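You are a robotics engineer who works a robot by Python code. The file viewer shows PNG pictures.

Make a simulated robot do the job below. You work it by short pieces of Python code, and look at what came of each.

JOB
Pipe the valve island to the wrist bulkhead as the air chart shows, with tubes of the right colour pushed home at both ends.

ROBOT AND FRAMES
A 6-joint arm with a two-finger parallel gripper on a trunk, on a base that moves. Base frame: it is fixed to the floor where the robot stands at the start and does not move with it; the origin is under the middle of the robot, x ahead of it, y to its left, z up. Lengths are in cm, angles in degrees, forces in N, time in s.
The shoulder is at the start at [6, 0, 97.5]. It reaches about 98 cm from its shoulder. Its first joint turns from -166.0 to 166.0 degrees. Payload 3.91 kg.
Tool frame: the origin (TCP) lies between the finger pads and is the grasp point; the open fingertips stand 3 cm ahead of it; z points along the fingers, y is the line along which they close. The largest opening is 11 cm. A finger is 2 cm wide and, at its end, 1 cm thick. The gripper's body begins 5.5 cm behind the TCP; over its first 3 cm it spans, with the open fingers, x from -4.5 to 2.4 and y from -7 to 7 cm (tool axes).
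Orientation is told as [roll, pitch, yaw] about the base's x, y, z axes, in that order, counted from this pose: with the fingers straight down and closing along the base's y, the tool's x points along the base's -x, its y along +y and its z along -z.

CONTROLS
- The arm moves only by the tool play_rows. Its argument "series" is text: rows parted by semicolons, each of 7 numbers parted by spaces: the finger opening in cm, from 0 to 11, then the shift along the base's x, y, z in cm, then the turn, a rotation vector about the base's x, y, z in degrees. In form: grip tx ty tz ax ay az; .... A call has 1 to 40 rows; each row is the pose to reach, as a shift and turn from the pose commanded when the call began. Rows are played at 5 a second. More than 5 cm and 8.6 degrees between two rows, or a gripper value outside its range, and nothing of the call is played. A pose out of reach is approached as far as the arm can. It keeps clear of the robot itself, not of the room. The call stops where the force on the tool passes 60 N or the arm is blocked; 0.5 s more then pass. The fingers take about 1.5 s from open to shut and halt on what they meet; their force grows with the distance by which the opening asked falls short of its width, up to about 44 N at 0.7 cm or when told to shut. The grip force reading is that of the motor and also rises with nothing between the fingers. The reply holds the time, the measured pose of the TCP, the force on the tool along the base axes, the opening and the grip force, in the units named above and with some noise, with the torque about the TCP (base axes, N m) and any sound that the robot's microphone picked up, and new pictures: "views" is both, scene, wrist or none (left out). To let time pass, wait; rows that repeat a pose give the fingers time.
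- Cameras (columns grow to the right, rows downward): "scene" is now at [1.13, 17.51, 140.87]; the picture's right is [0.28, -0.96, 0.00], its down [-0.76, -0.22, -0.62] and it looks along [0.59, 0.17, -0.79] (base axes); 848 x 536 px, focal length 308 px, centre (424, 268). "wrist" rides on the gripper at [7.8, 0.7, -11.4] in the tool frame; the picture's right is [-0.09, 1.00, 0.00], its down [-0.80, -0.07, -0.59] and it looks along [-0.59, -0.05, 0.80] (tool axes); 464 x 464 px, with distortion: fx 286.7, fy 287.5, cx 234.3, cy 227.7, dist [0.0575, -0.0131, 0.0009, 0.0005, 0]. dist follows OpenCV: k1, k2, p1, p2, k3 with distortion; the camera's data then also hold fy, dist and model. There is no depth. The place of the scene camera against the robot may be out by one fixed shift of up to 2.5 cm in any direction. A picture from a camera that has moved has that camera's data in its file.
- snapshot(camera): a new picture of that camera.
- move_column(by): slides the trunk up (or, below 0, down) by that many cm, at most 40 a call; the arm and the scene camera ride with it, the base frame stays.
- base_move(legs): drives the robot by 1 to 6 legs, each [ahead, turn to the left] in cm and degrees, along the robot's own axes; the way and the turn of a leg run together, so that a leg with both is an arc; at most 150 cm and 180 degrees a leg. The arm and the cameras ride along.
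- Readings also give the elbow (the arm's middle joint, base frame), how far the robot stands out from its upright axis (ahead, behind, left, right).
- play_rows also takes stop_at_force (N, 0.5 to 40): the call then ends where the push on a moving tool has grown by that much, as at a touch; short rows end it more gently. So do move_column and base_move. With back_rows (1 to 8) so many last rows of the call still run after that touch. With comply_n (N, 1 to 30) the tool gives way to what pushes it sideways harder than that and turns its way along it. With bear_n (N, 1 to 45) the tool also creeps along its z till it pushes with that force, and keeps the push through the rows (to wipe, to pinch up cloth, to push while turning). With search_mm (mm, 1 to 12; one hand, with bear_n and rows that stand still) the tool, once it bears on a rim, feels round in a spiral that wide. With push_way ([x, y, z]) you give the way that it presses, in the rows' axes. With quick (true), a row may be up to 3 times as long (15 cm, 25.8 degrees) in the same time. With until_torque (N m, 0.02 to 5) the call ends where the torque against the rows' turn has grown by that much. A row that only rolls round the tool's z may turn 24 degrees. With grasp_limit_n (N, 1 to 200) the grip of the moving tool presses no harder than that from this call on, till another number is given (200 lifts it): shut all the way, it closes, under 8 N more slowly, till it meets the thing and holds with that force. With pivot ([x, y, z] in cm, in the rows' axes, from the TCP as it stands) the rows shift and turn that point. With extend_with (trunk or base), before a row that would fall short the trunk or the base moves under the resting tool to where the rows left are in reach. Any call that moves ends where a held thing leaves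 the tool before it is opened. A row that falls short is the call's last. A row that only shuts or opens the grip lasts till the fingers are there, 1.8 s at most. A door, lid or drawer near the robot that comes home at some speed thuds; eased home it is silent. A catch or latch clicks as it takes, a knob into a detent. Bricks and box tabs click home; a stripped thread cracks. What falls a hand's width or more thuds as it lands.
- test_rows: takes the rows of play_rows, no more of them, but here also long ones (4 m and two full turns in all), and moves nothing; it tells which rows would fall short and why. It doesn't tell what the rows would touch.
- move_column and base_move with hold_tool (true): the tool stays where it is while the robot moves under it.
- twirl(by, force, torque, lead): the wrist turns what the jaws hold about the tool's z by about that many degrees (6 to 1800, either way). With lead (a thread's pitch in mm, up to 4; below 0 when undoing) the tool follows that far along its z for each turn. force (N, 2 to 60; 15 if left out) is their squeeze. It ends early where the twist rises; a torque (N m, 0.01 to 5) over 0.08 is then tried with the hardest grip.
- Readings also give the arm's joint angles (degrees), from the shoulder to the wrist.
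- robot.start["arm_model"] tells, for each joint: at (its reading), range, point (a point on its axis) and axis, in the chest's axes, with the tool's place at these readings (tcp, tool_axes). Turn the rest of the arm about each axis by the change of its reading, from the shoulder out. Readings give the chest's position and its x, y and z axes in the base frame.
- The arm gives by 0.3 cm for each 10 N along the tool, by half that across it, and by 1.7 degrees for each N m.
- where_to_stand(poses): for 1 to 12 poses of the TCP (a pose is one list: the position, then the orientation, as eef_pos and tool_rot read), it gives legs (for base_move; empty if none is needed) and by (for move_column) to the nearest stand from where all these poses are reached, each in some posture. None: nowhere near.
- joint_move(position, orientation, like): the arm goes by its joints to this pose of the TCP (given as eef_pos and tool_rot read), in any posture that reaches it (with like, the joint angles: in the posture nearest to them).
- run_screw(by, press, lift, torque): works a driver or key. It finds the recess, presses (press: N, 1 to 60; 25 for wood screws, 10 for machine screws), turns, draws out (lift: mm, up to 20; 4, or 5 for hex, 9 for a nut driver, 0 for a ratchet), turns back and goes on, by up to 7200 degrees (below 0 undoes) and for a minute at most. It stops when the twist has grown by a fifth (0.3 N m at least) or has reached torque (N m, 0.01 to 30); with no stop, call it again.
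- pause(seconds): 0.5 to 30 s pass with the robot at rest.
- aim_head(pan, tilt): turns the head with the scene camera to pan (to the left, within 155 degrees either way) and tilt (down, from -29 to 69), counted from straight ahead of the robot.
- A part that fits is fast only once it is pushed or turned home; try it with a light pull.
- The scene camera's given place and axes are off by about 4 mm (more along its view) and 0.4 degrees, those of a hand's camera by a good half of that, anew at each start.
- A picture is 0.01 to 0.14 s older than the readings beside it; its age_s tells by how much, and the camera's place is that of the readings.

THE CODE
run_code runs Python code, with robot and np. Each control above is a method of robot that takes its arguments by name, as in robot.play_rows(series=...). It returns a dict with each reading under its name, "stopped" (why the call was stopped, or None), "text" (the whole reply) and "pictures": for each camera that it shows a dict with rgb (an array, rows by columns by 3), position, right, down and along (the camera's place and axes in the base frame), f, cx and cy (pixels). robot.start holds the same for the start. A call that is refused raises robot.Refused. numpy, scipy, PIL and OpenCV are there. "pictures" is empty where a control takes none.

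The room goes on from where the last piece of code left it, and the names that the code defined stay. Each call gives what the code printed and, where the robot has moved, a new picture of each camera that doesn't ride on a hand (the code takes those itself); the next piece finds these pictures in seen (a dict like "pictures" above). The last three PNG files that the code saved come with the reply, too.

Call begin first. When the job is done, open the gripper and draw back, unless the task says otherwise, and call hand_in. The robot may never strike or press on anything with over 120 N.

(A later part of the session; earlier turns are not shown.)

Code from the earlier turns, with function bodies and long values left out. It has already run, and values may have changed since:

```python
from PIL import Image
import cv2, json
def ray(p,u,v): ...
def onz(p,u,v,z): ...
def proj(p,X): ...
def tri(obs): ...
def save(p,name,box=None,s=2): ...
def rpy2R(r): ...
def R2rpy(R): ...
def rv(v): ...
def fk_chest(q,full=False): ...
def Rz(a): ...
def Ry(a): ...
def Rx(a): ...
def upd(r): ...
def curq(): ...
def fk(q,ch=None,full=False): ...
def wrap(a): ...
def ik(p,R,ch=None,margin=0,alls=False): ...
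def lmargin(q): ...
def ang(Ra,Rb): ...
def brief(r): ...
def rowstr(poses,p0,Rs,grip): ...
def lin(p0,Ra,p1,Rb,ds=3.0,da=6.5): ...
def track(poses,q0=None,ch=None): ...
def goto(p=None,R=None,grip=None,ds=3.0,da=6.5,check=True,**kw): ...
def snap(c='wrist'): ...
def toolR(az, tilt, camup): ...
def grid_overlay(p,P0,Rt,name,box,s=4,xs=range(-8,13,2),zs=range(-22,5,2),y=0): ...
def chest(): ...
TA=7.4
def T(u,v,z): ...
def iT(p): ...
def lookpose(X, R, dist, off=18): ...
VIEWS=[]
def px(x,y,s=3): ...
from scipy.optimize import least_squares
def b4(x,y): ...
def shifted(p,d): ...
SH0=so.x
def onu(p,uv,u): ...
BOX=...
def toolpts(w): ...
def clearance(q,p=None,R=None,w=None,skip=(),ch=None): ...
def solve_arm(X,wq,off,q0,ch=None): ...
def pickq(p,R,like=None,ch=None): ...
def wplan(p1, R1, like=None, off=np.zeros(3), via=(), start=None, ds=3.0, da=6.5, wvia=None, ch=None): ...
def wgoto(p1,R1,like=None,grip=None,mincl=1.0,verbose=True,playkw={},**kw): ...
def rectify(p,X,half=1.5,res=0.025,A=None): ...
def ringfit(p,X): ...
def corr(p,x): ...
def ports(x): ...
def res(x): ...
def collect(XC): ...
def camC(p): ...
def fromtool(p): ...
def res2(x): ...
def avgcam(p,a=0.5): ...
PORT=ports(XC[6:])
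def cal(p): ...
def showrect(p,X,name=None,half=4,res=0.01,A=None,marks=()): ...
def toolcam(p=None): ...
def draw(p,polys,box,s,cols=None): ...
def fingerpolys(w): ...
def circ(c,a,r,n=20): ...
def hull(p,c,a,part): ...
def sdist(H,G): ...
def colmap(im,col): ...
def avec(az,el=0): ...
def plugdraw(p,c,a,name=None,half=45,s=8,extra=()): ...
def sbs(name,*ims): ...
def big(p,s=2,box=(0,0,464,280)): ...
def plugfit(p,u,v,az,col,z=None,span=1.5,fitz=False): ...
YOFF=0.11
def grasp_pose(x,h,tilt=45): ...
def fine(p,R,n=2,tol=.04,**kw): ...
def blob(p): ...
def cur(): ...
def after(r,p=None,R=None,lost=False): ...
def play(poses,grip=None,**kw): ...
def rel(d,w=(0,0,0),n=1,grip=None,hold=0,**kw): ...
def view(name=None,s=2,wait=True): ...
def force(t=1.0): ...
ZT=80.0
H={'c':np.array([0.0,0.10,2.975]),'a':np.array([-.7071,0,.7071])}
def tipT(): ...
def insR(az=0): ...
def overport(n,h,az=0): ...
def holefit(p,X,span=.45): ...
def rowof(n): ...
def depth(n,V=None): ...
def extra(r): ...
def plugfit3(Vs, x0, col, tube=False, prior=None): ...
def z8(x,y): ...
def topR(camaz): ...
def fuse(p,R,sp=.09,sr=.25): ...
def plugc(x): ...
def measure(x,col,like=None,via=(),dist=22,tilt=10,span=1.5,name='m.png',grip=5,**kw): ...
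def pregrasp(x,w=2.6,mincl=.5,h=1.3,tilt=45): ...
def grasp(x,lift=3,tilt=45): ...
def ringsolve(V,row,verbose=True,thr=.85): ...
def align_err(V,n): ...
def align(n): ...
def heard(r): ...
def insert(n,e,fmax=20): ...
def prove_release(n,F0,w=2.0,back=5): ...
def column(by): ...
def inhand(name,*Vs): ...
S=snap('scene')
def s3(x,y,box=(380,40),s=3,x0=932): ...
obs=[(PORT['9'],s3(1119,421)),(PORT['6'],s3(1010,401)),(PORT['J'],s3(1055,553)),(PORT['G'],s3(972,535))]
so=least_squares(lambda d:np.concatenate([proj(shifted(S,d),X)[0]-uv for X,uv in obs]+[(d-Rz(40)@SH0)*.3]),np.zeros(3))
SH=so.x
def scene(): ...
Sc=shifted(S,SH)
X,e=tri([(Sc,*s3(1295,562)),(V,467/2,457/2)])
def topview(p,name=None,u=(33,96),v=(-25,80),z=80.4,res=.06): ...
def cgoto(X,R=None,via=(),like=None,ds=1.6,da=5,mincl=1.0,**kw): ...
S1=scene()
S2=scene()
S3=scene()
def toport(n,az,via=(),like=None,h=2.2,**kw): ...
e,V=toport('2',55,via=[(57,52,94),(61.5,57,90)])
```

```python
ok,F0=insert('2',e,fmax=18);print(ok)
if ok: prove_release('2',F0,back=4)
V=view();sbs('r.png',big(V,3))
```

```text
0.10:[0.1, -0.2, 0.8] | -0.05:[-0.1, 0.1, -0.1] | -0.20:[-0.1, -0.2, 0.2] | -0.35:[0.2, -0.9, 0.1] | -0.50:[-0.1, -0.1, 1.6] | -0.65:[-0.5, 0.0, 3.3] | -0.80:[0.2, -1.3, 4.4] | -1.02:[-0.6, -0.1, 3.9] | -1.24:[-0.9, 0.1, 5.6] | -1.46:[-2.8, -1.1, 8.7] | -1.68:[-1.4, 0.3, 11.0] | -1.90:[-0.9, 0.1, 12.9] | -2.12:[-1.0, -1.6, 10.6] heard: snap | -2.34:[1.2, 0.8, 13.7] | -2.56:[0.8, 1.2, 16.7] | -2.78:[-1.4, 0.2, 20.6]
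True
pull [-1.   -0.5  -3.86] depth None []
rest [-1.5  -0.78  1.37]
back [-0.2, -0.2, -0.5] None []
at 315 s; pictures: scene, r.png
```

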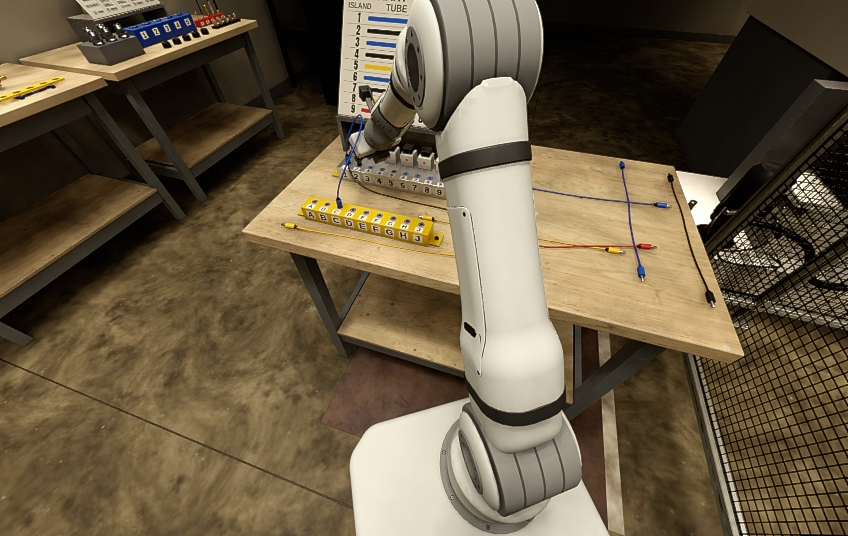

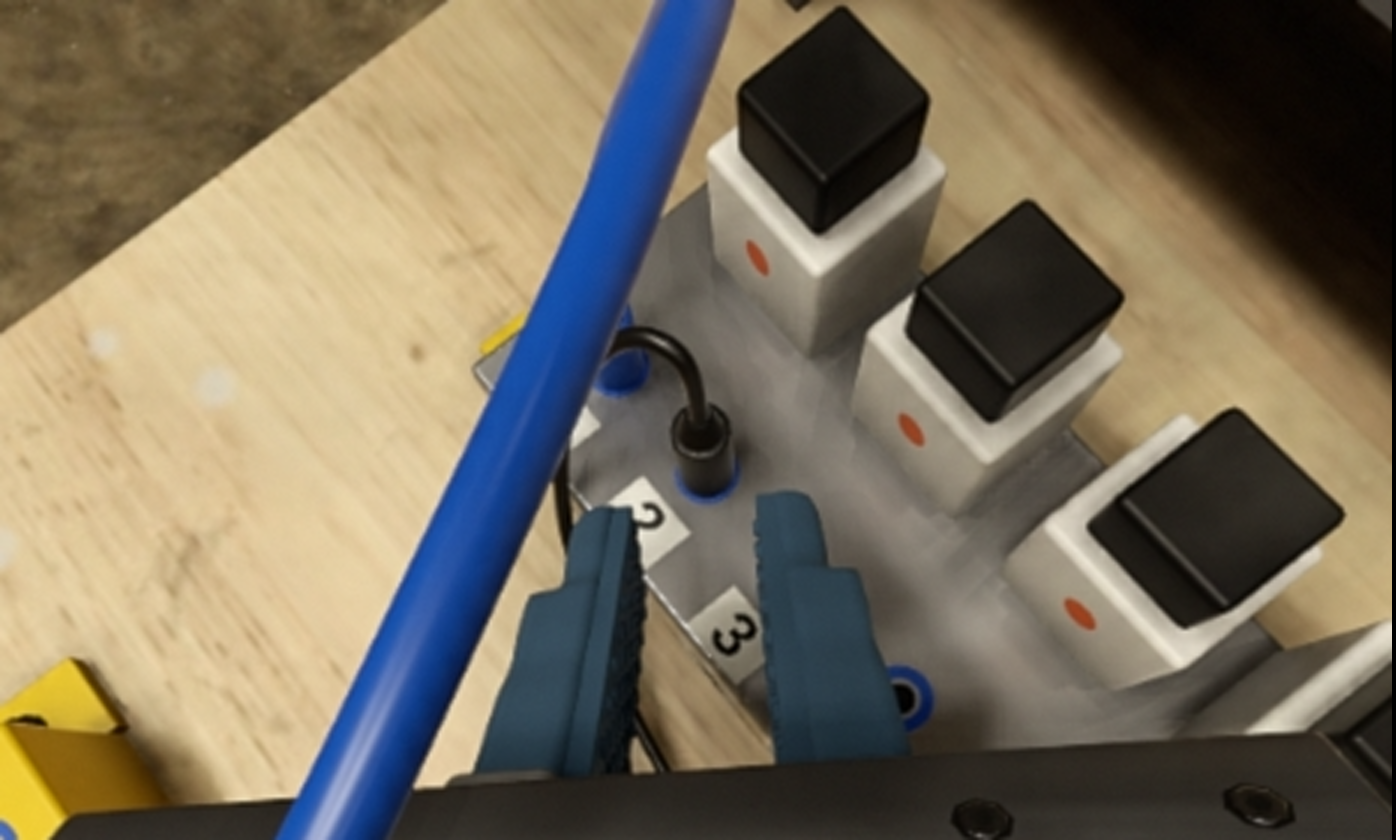

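```python
def here(): return iT(cur()[0]+cur()[1]@H['c'])
h=here();print(h)
cgoto((57,40,95),via=[(h[0]-.5,h[1]-10,h[2]+1.5)],ds=2)
S=scene()
x0=np.array([55,28.5,-80])
R=toolR(TA-80,0,False);p=lookpose(T(55,31,80.6),R,26,off=18)
wgoto(p,R,like=[0,0,0,0,0,50,110],grip=6);V=view();sbs('r.png',big(V,3))
```

```text
[60.79 59.88 87.75]
plan 12 rows, end q [ 16.  10.   0. 113.  56.  32.  99.] clear (2.83, 'valves', 'tip') margin 34.3
estimate turned [-6.5  -3.26 -3.92]
STOPPED stopped in row 8: the force on the tool passed its limit at 64 N (the readings are from after the stop); the commanded pose is now the measured one
POSTURE DIFFERS [  4.2  21.3   0.  106.2  41.3  15.9 118.7] [ 16.4    9.79   0.   112.71  55.97  32.37  99.09]
plan 10 rows, end q [14. 19.  0. 94.  0. 66. 99.] clear (3.71, 'valves', 'tip') margin 41.0
at 320 s; hardest force stop 64 N; pictures: scene, r.png
```

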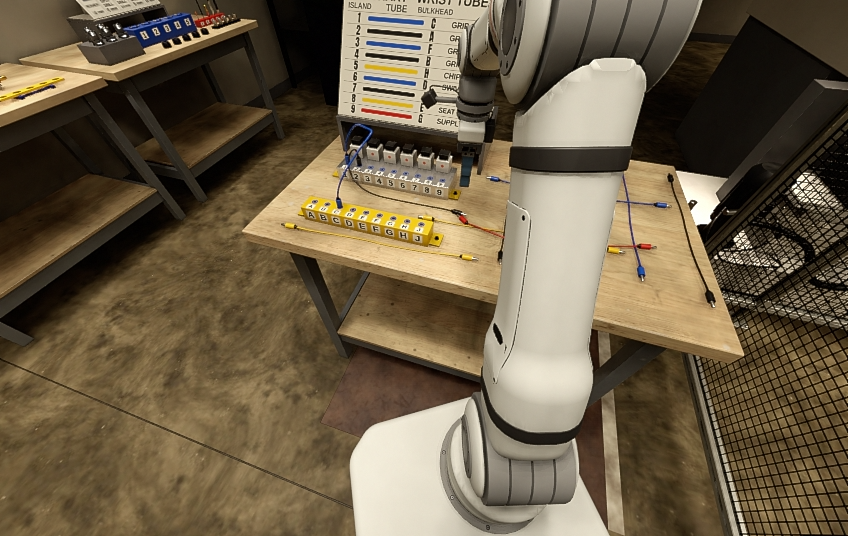

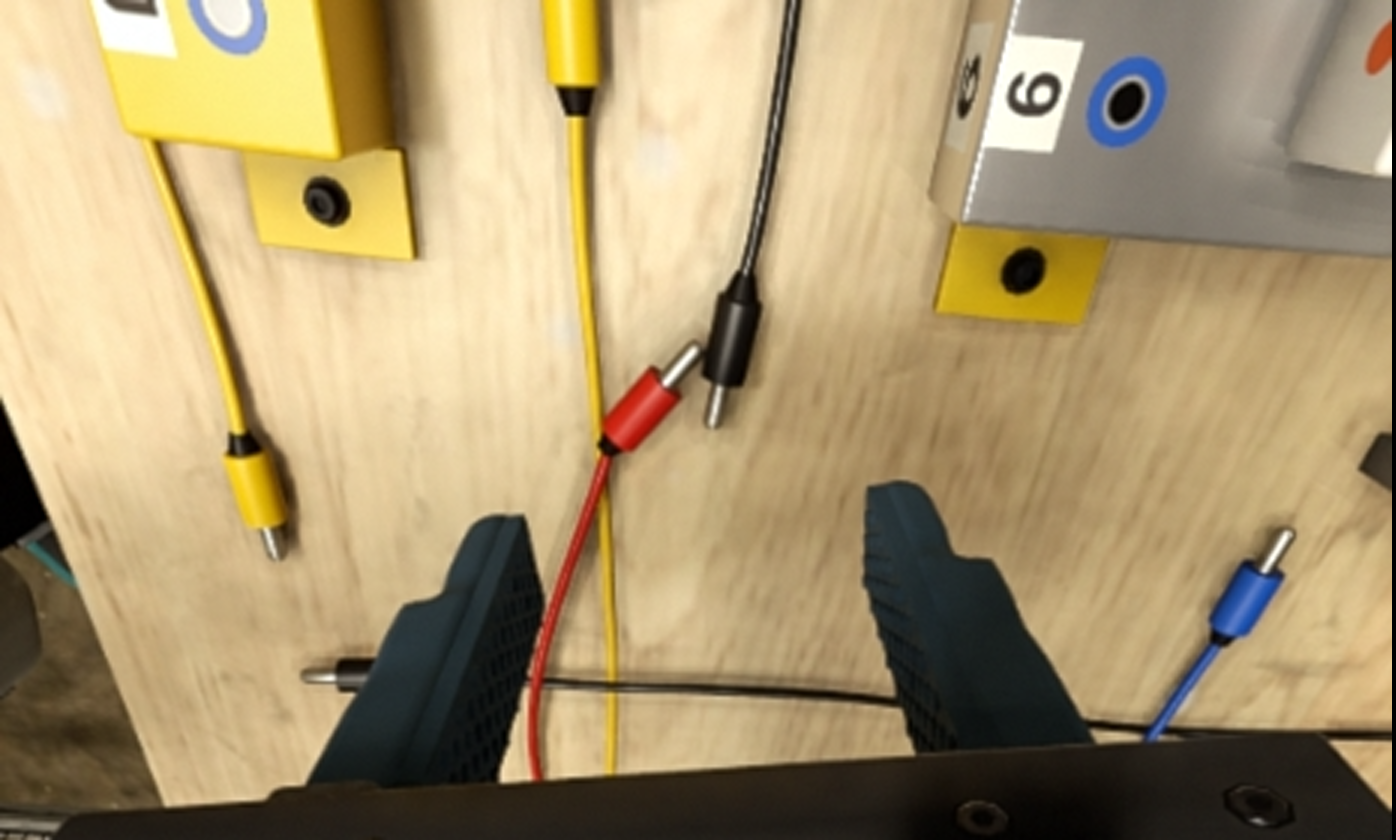

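```python
_play=play
def play(poses,grip=None,**kw):
    r=_play(poses,grip,**{k:v for k,v in kw.items() if k!='allow'})
    if r['stopped'] and not kw.get('allow'): raise Exception('move stopped: '+brief(r))
    return r
save(S,'s0.png',box=(290,60,520,260),s=5)
R=toolR(TA+85,80,True);p=T(54,33,95)
r=wgoto(p,R,like=[0,0,0,0,90,45,90],via=[T(54,28,100)],grip=8);Vb=view()
save(Vb,'r.png',box=(0,0,464,280),s=3);save(snap('scene'),'s.png',box=(290,100,490,260),s=6)
```

```text
plan 14 rows, end q [ 34.  25.   0. 115.  86.  80.  41.] clear (8.25, 'valves', 'tip') margin 32.1
at 324 s; pictures: scene, s0.png, r.png, s.png
```

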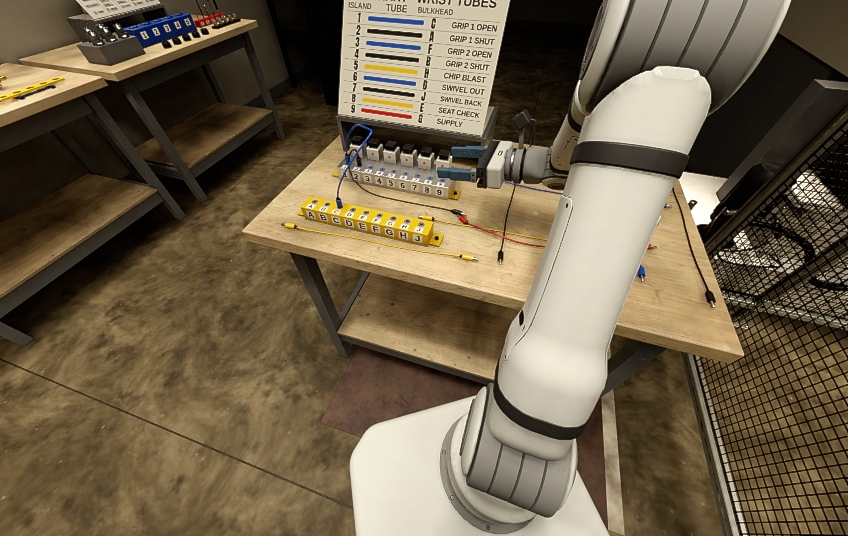

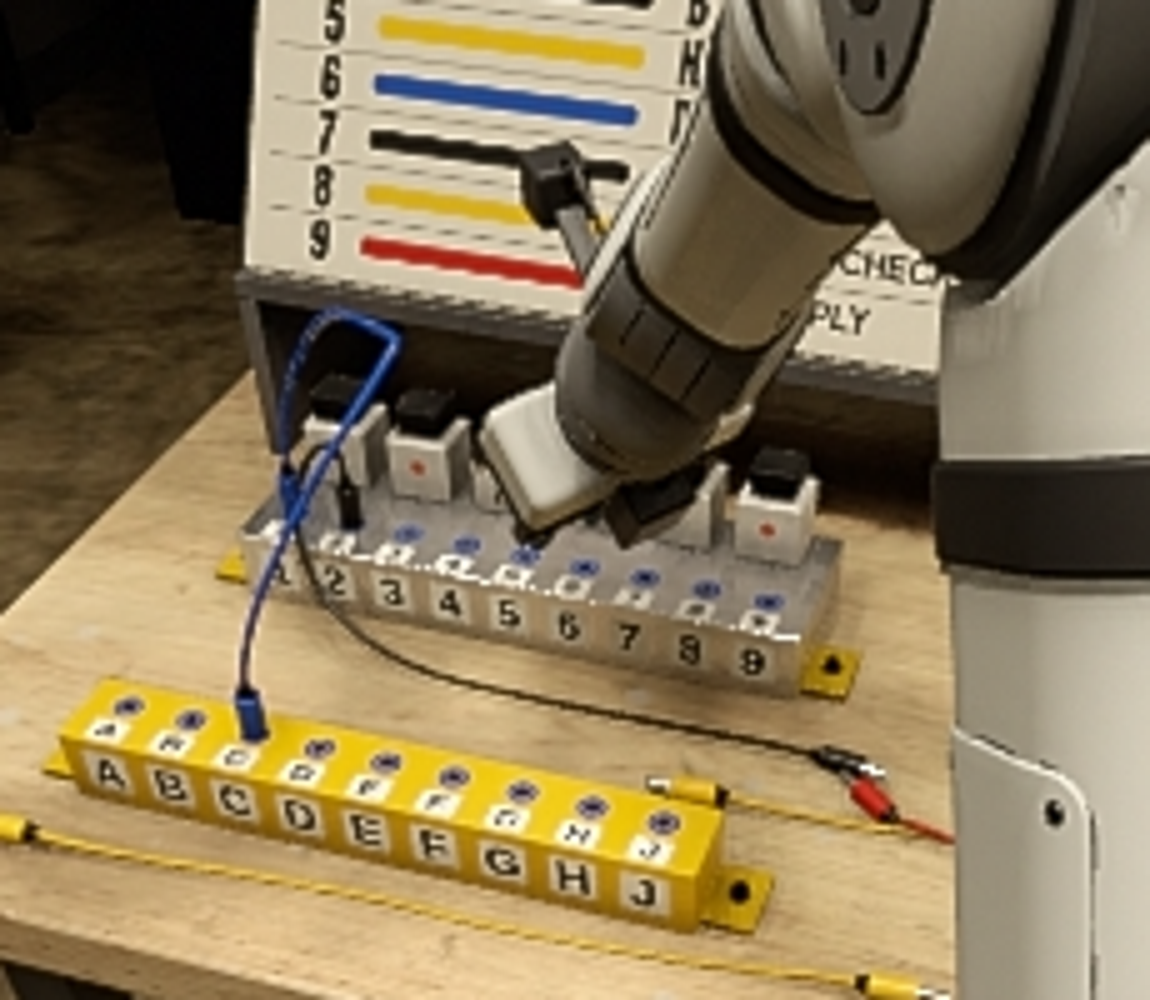

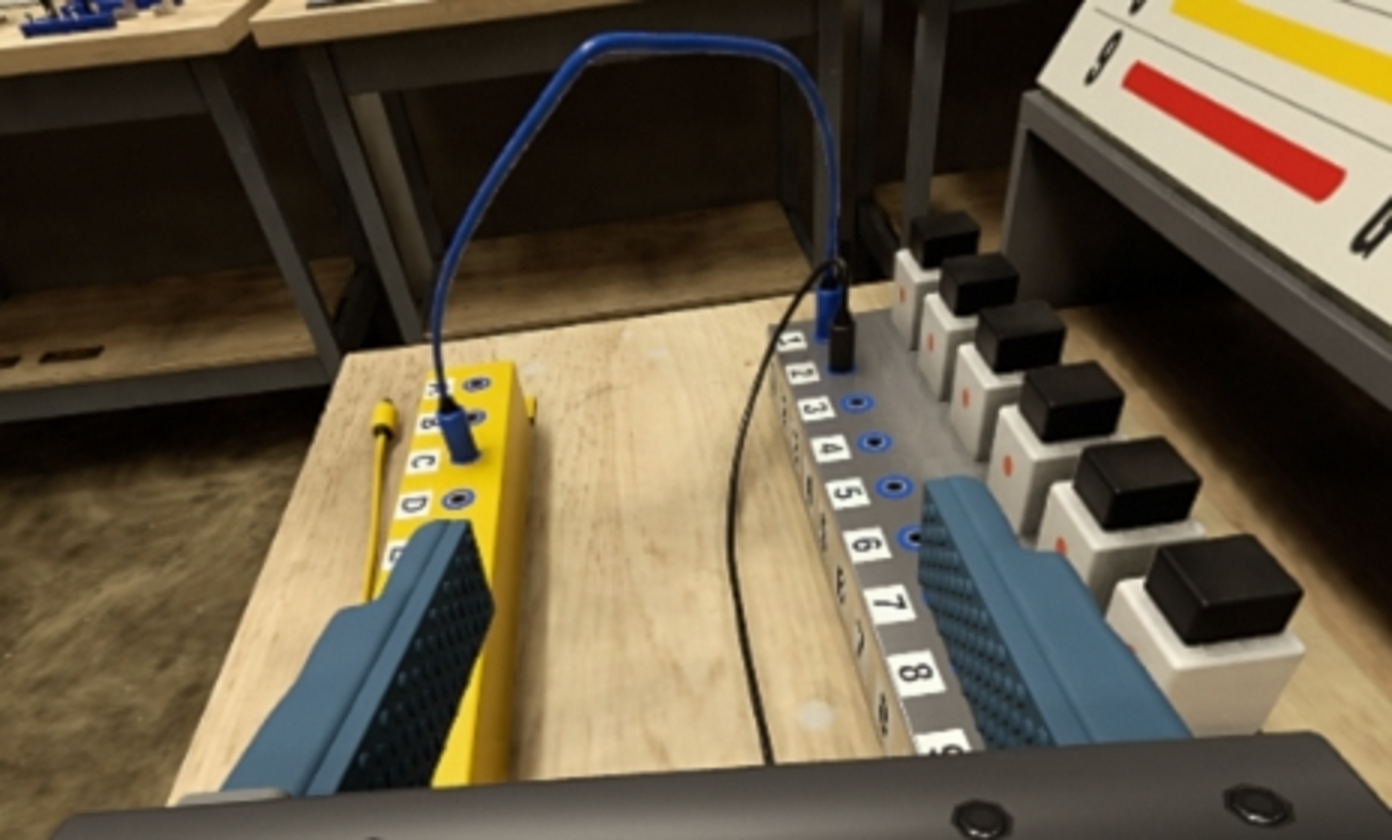

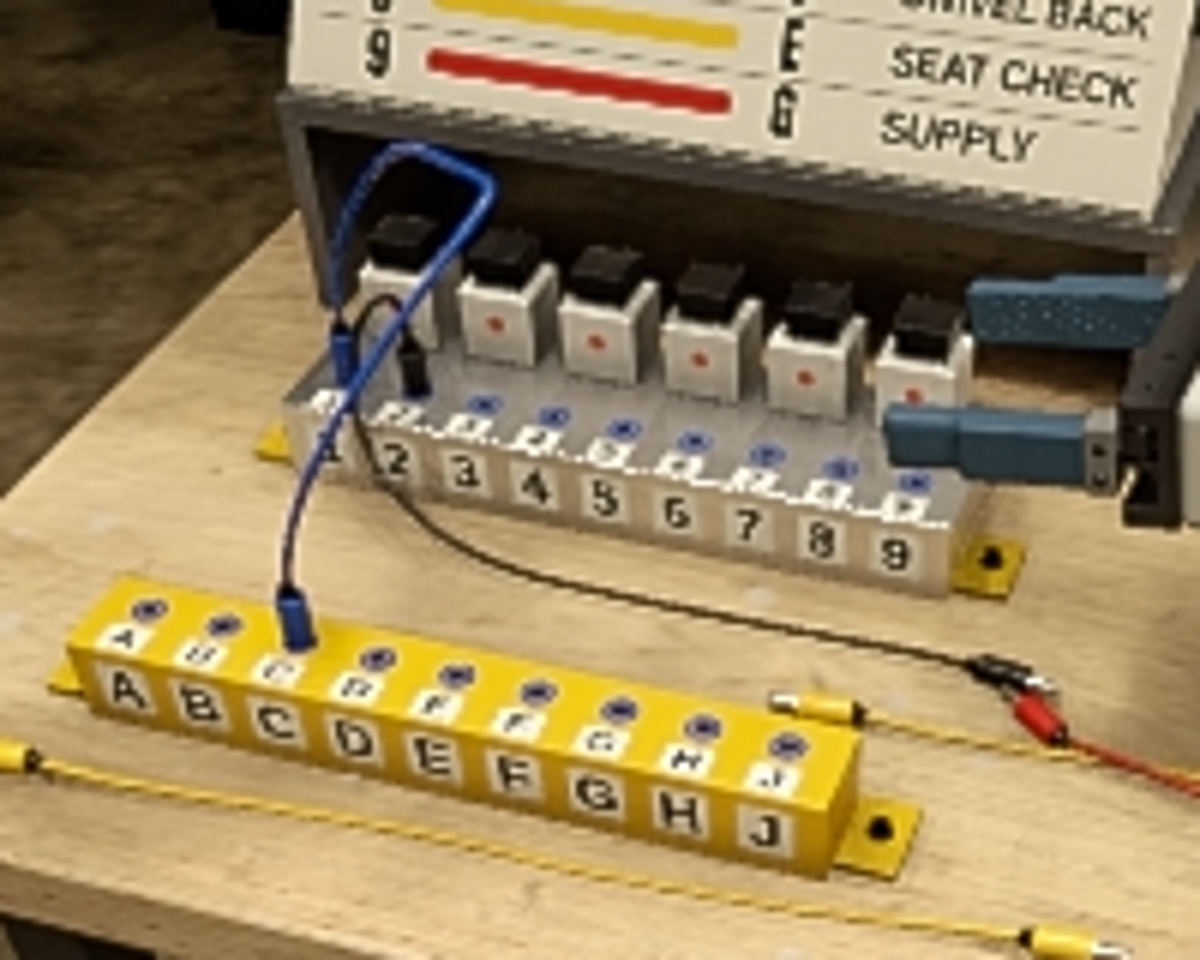

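```python
Vt=VIEWS[-2]
xk,sc=plugfit(Vt,55,31.7,-88,'black');print(xk,sc)
c=iT(onz(Vt,642/3,410/3,80.7));t=iT(onz(Vt,698/3,345/3,80.7));az=np.degrees(np.arctan2(*(t-c)[[1,0]]))
xr,sc=plugfit(Vt,c[0],c[1],az,'red',z=80.75,span=.5);print(xr,sc)
topview(Vt,'t.png',u=(40,66),v=(14,40),z=80.6,res=.025)
```

```text
[ 55.54  32.39 -98.04] 0.8498975096265342
[53.05 30.15 59.13] 0.8757043342194966
at 324 s; pictures: t.png
```

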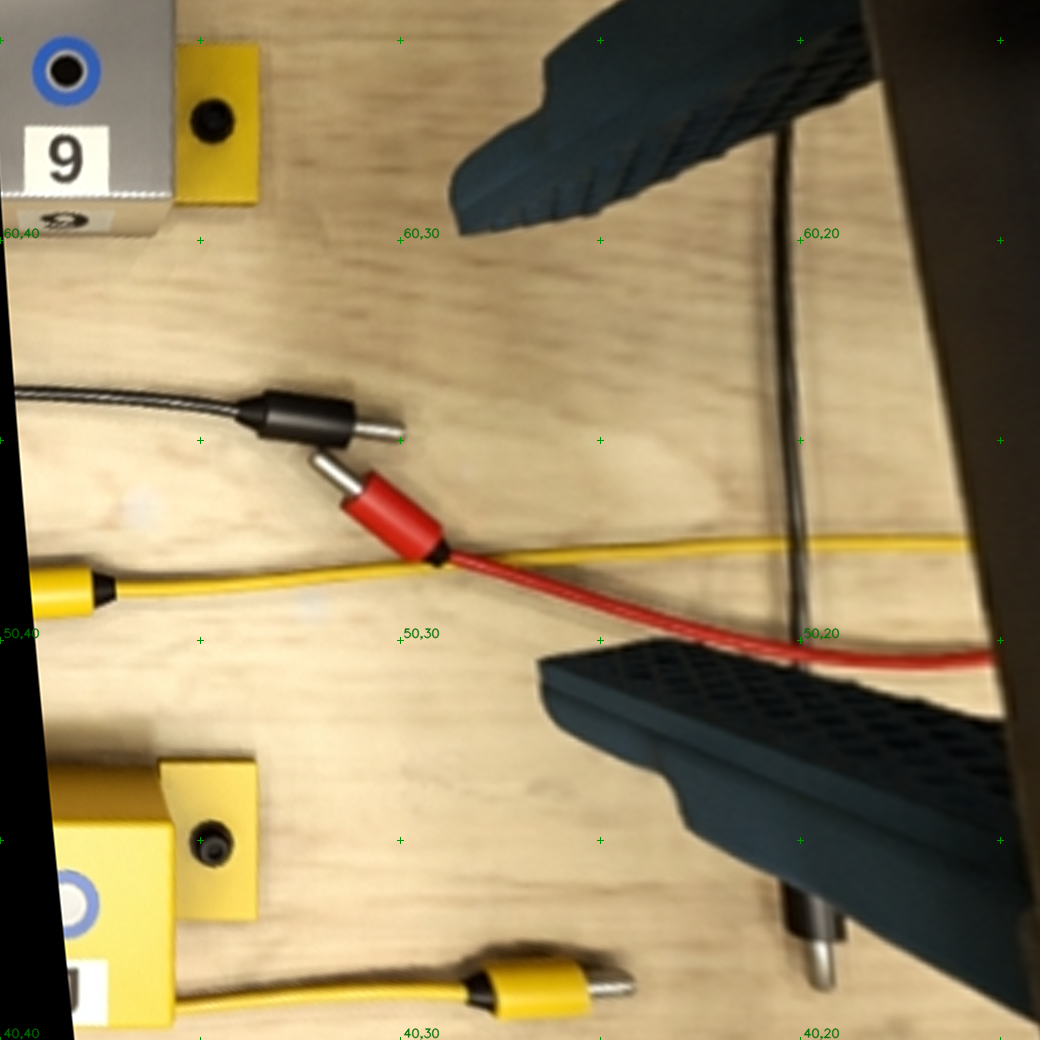

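```python
def toppick(x,s=0,zf=80.42,w=2.1,camfront=False,like=None,via=(),name='tp.png'):
    R=topR(x[2] if camfront else x[2]+180);p=T(x[0],x[1],zf)+s*avec(x[2])-R@[0,YOFF,3]
    wgoto(p+[0,0,3.5],R,grip=w,via=via,like=like,mincl=.5);Vc=view()
    r=rel([0,0,-3.5],n=7,hold=2,stop_at_force=4);Vd=view()
    if r['stopped']: print(brief(r))
    pg,Rg=cur();r=rel([0,0,0],grip=0,hold=2);print('width',r['grip_width'],r['grip_force'])
    r=rel([0,0,2],n=3,hold=1);Ve=view();sbs(name,*[big(v,3,(160,100,310,250)) for v in(Vc,Vd,Ve)])
    return Rg.T@(T(x[0],x[1],ZT+.66)-pg),Rg.T@avec(x[2])
def topplace(x,cT,aT,via=(),like=None,w=2.3,lift=1.5):
    R=topR(x[2] if aT[0]>0 else x[2]+180);p=T(x[0],x[1],ZT+.66)-R@cT
    wgoto(p+[0,0,lift],R,like=like,off=cT,via=via,ds=1.3,da=5,mincl=.5)
    r=rel([0,0,-lift],n=4,hold=2,stop_at_force=3);r=rel([0,0,0],grip=w,hold=2);rel([0,0,5],n=3);return view()
cT,aT=toppick([53.05,30.15,54],s=-.5,like=[0,0,0,0,0,50,-100],via=[T(54,27,97)])
```

```text
plan 28 rows, end q [ 15.  20.   0. 104.   0.  55. -36.] clear (3.66, 'bulk', 'tip') margin 33.2
width 1.14 44.1
at 336 s; pictures: scene, tp.png
```

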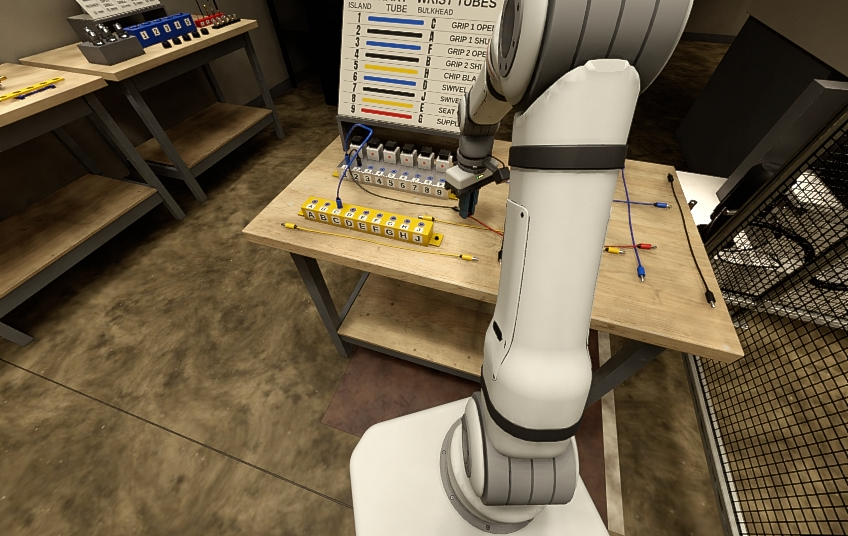

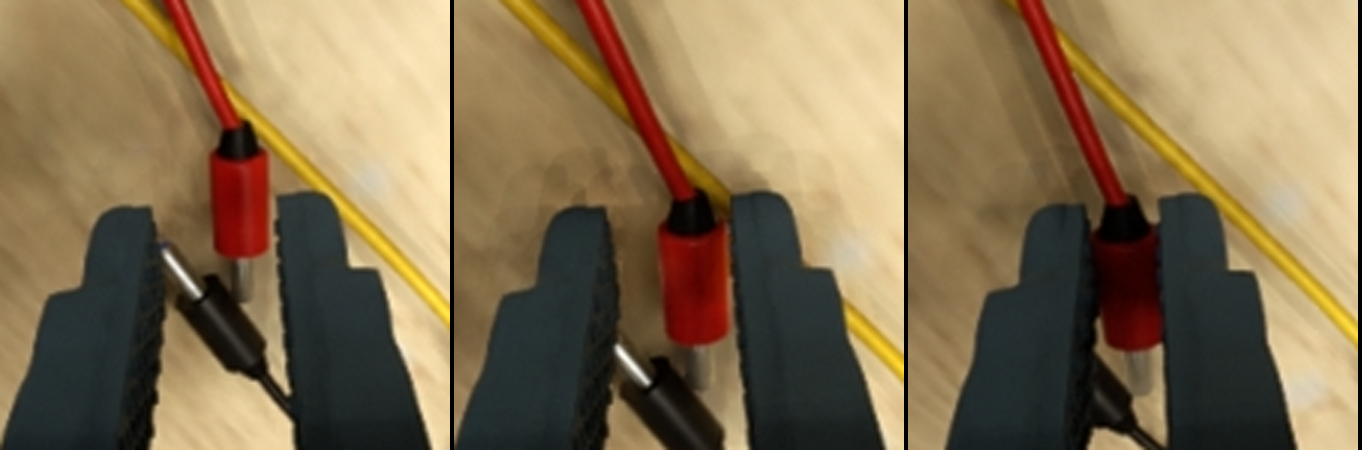

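```python
cT[1]=.1
V=topplace([46,28,92],cT,aT);sbs('tp.png',big(V))
x,sc=measure([55.5,32.4,-92],'black',like=[0,0,0,0,0,50,110],via=[T(52,27,93)],span=1)
```

```text
plan 8 rows, end q [ 15.  13.   0. 119.   0.  48. -74.] clear (1.97, 'table', 'tip') margin 28.3
plan 32 rows, end q [  8.  26.   0.  92. -10.  67. 121.] clear (3.33, 'isl', 'tip') margin 31.5
fit [ 56.49  32.52 -94.74] 0.96
at 350 s; pictures: scene, tp.png, m.png
```

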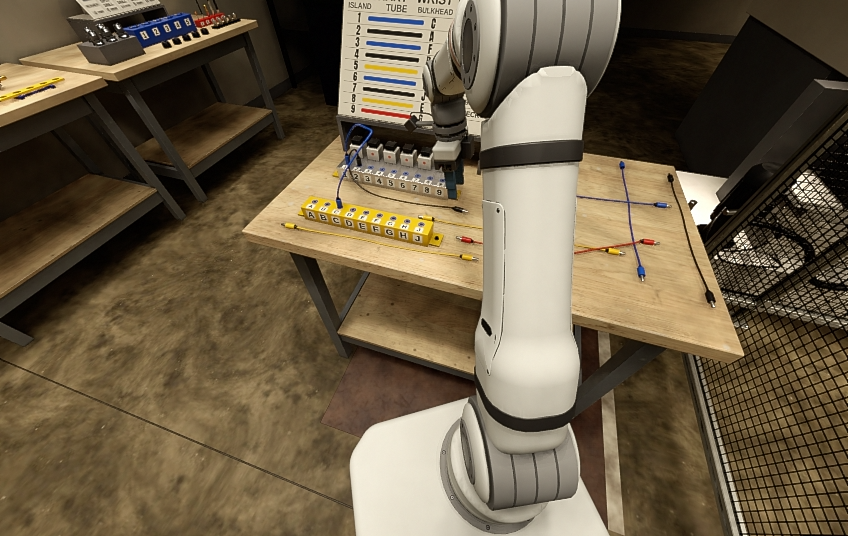

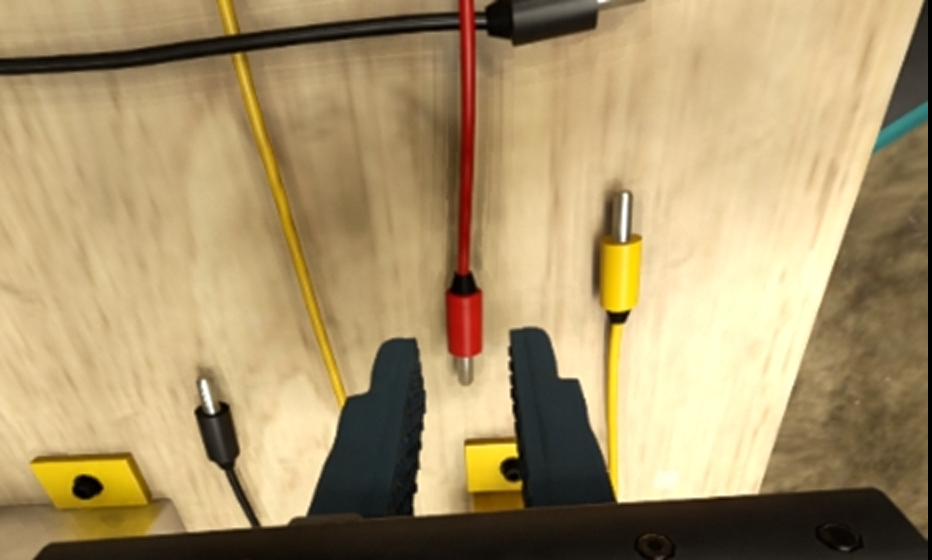

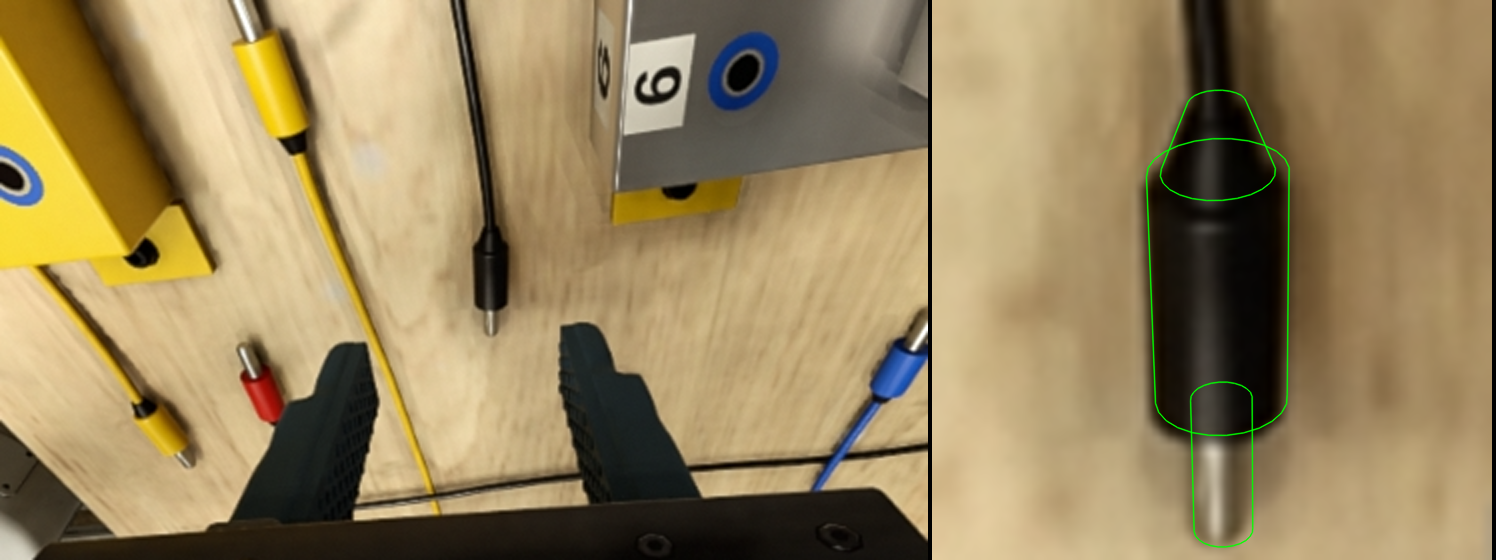

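```python
BOX['isl']=([59.9,35.9,80],[72.5,68.3,84]);BOX['bulk']=([40.8,35.9,80],[47.1,68.3,84])
xg=x.copy();xg[2]=-87;xg[:2]+=iT(avec(x[2]))[:2]*.05
p,R=grasp_pose(xg,0);print(clearance(pickq(p,R,[0,0,0,0,-40,70,140]),w=2.6,skip=('tip','fing')))
Vp=pregrasp(xg,w=2.8)
Vo,Vg=grasp(xg)
sbs('p.png',big(Vp),big(Vg));inhand('r.png',Vo,Vg)
```

```text
(0.88, 'isl', 'body')
plan 6 rows, end q [ -2.  41.   0.  85. -37.  83. 136.] clear (0.72, 'isl', 'fing') margin 31.6
touch at -0.06 F 2.3
width 1.12 gf 43.9 F [-0.16, 0.27, 1.02]
in hand [0.07 0.1  2.9 ] [-0.71  0.    0.71] s 0.59
width 1.12 ['stops so far: 1, the hardest at 64 N']
at 359 s; pictures: scene, p.png, r.png
```

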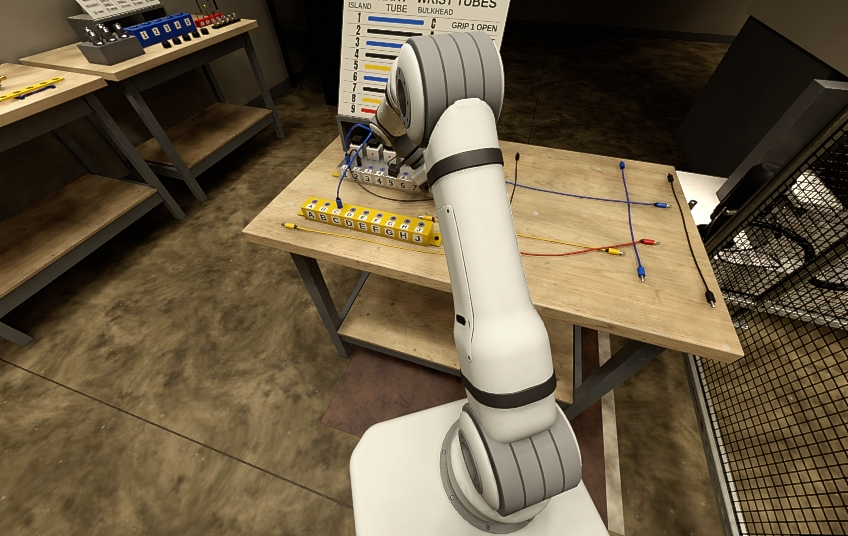

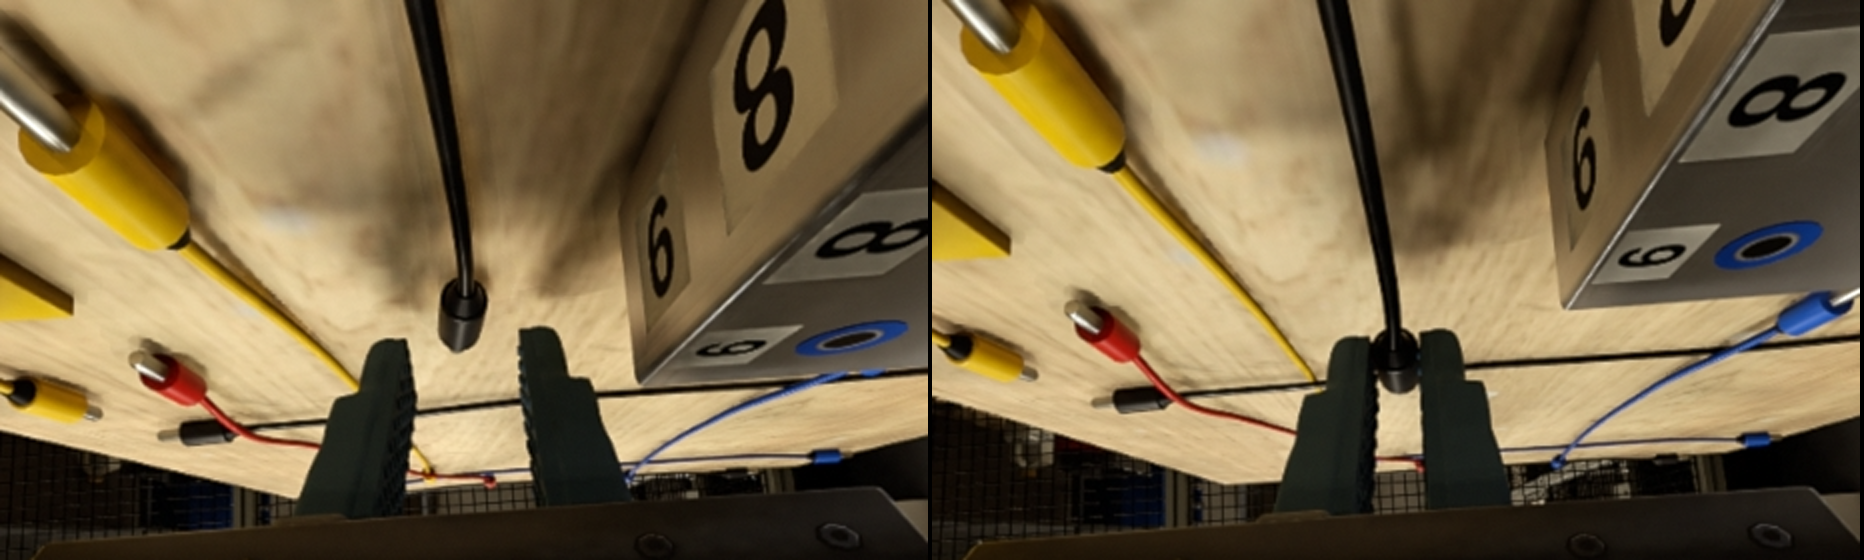

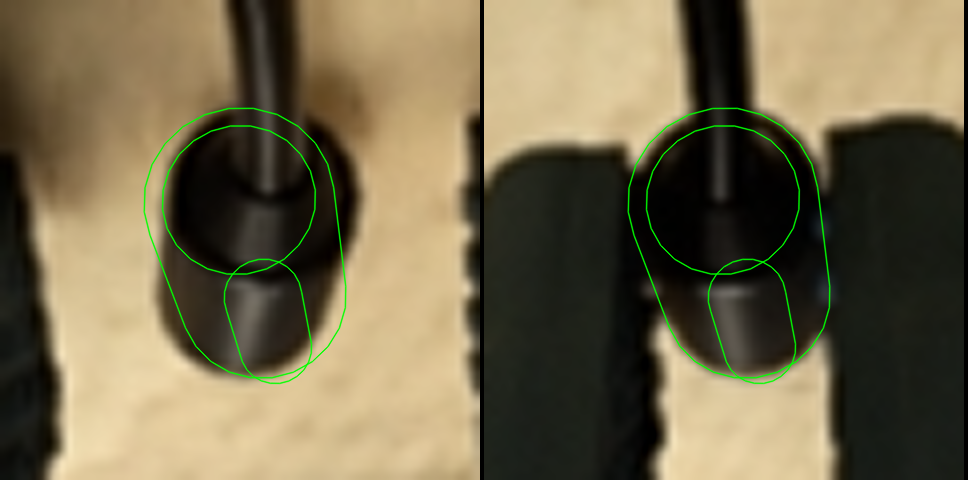

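```python
G={'stop_at_force':6}
R=insR(0)
cgoto((46,44,105),R,via=[(56,32,92),(52,36,101)],like=[0,0,0,0,110,-45,110],ds=2,playkw=G);S1=scene();V1_=view()
cgoto((41,69,104),via=[(42,54,107)],ds=2,playkw=G);S2=scene();V2_=view()
sbs('s.png',*[big(s_,3,(270,60,500,260)) for s_ in(S1,S2)]);sbs('w.png',big(V1_),big(V2_))
```

```text
plan 35 rows, end q [-18.  -2.   0. 111. 134. -50.  75.] clear (2.45, 'valves', 'body') margin 16.6
plan 14 rows, end q [-38.  26.   0.  74. 134. -69.  84.] clear (19.18, 'bulk', 'tip') margin 29.7
at 384 s; pictures: scene, s.png, w.png
```

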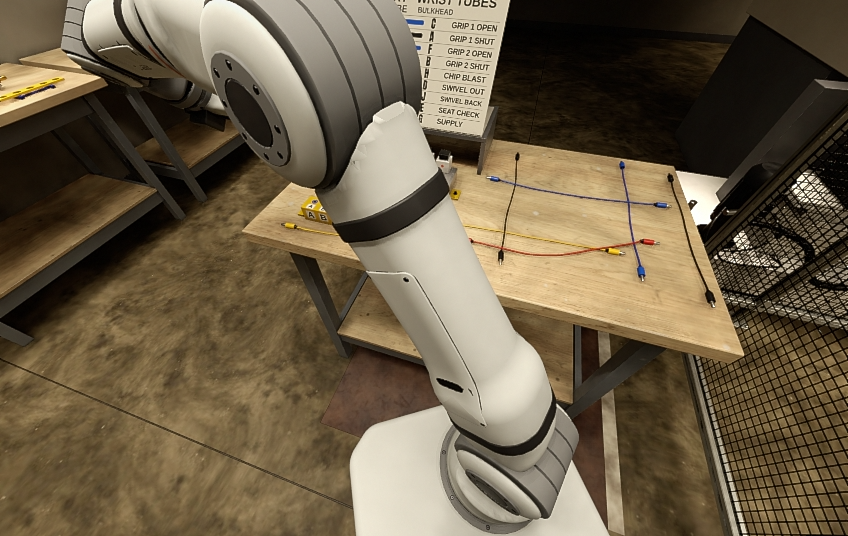

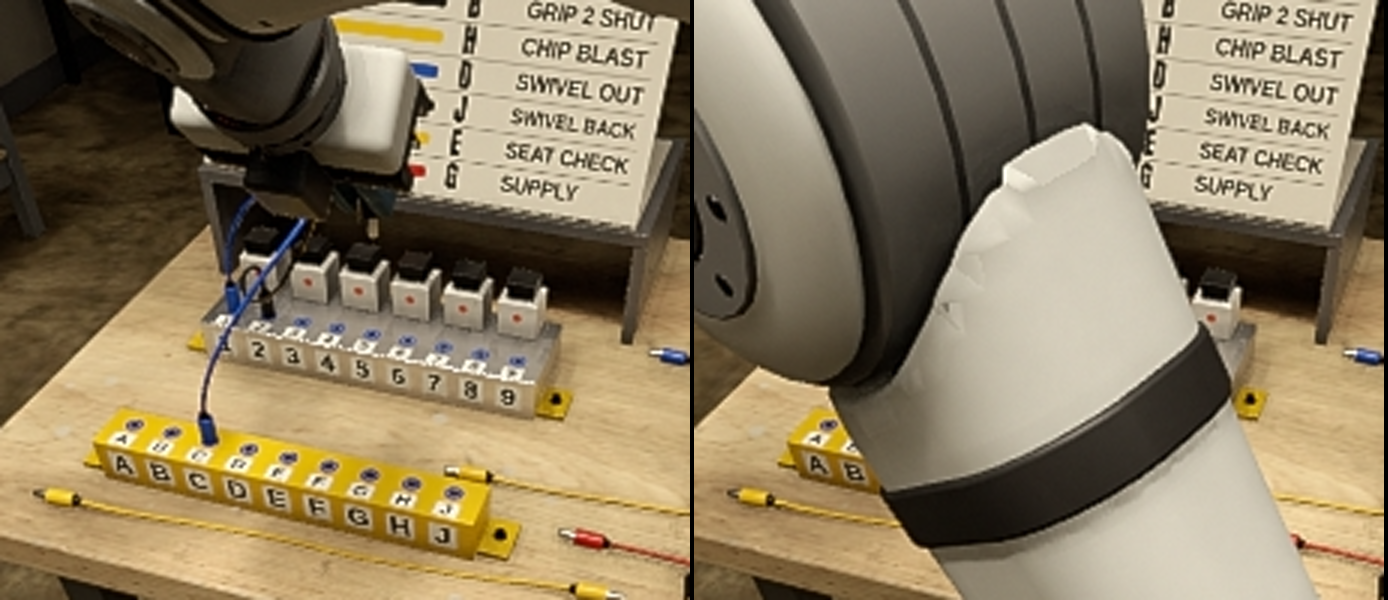

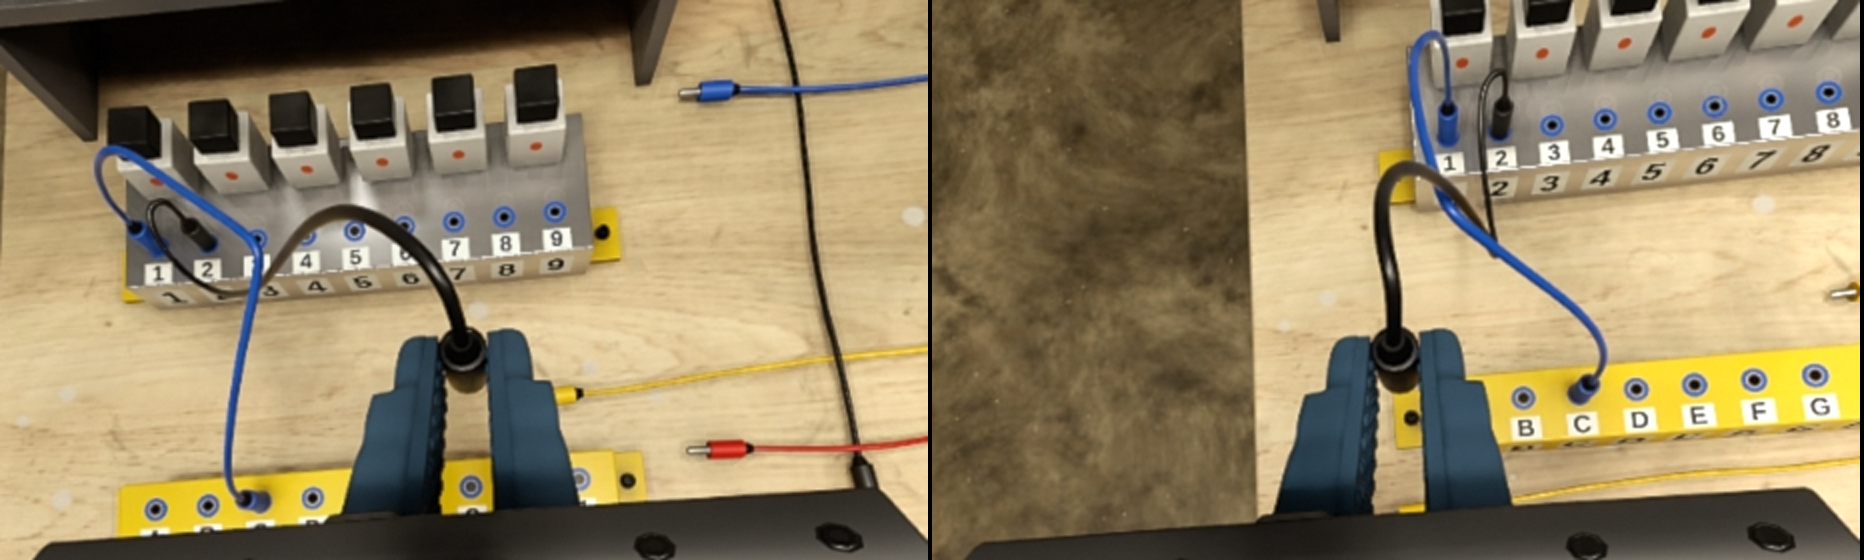

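```python
e,V=toport('A',0,via=[(43.5,68,96)],playkw=G)
```

```text
plan 14 rows, end q [-34.  30.   0.  93. 124. -51. 101.] clear (3.92, 'bulk', 'tip') margin 30.5
t=391.2 p=[33.66, 70.69, 90.92] rot=[-0.3, 45.0, -172.7] F=[-1.1, 0.1, 0.3] mF=None T=[-0.03, 0.02, -0.01] w=1.12 gf=43.5 q=[-33.6, 29.9, 0.0, 93.1, 123.9, -51.2, 101.1] stop=None
rings DE shift [ 0.12  0.1  -0.02] rot [ 0.01 -0.   -0.03] res 0.01
by rings [-0.1  -0.1  -2.25] by hole (array([-0.1 , -0.08, -2.25]), 0.94)
rings DE shift [ 0.09  0.14 -0.06] rot [ 0.   -0.   -0.01] res 0.01
by rings [-0.01 -0.08 -2.23] by hole (array([-0.  , -0.06, -2.23]), 0.95)
at 393 s; pictures: scene, r.png
```

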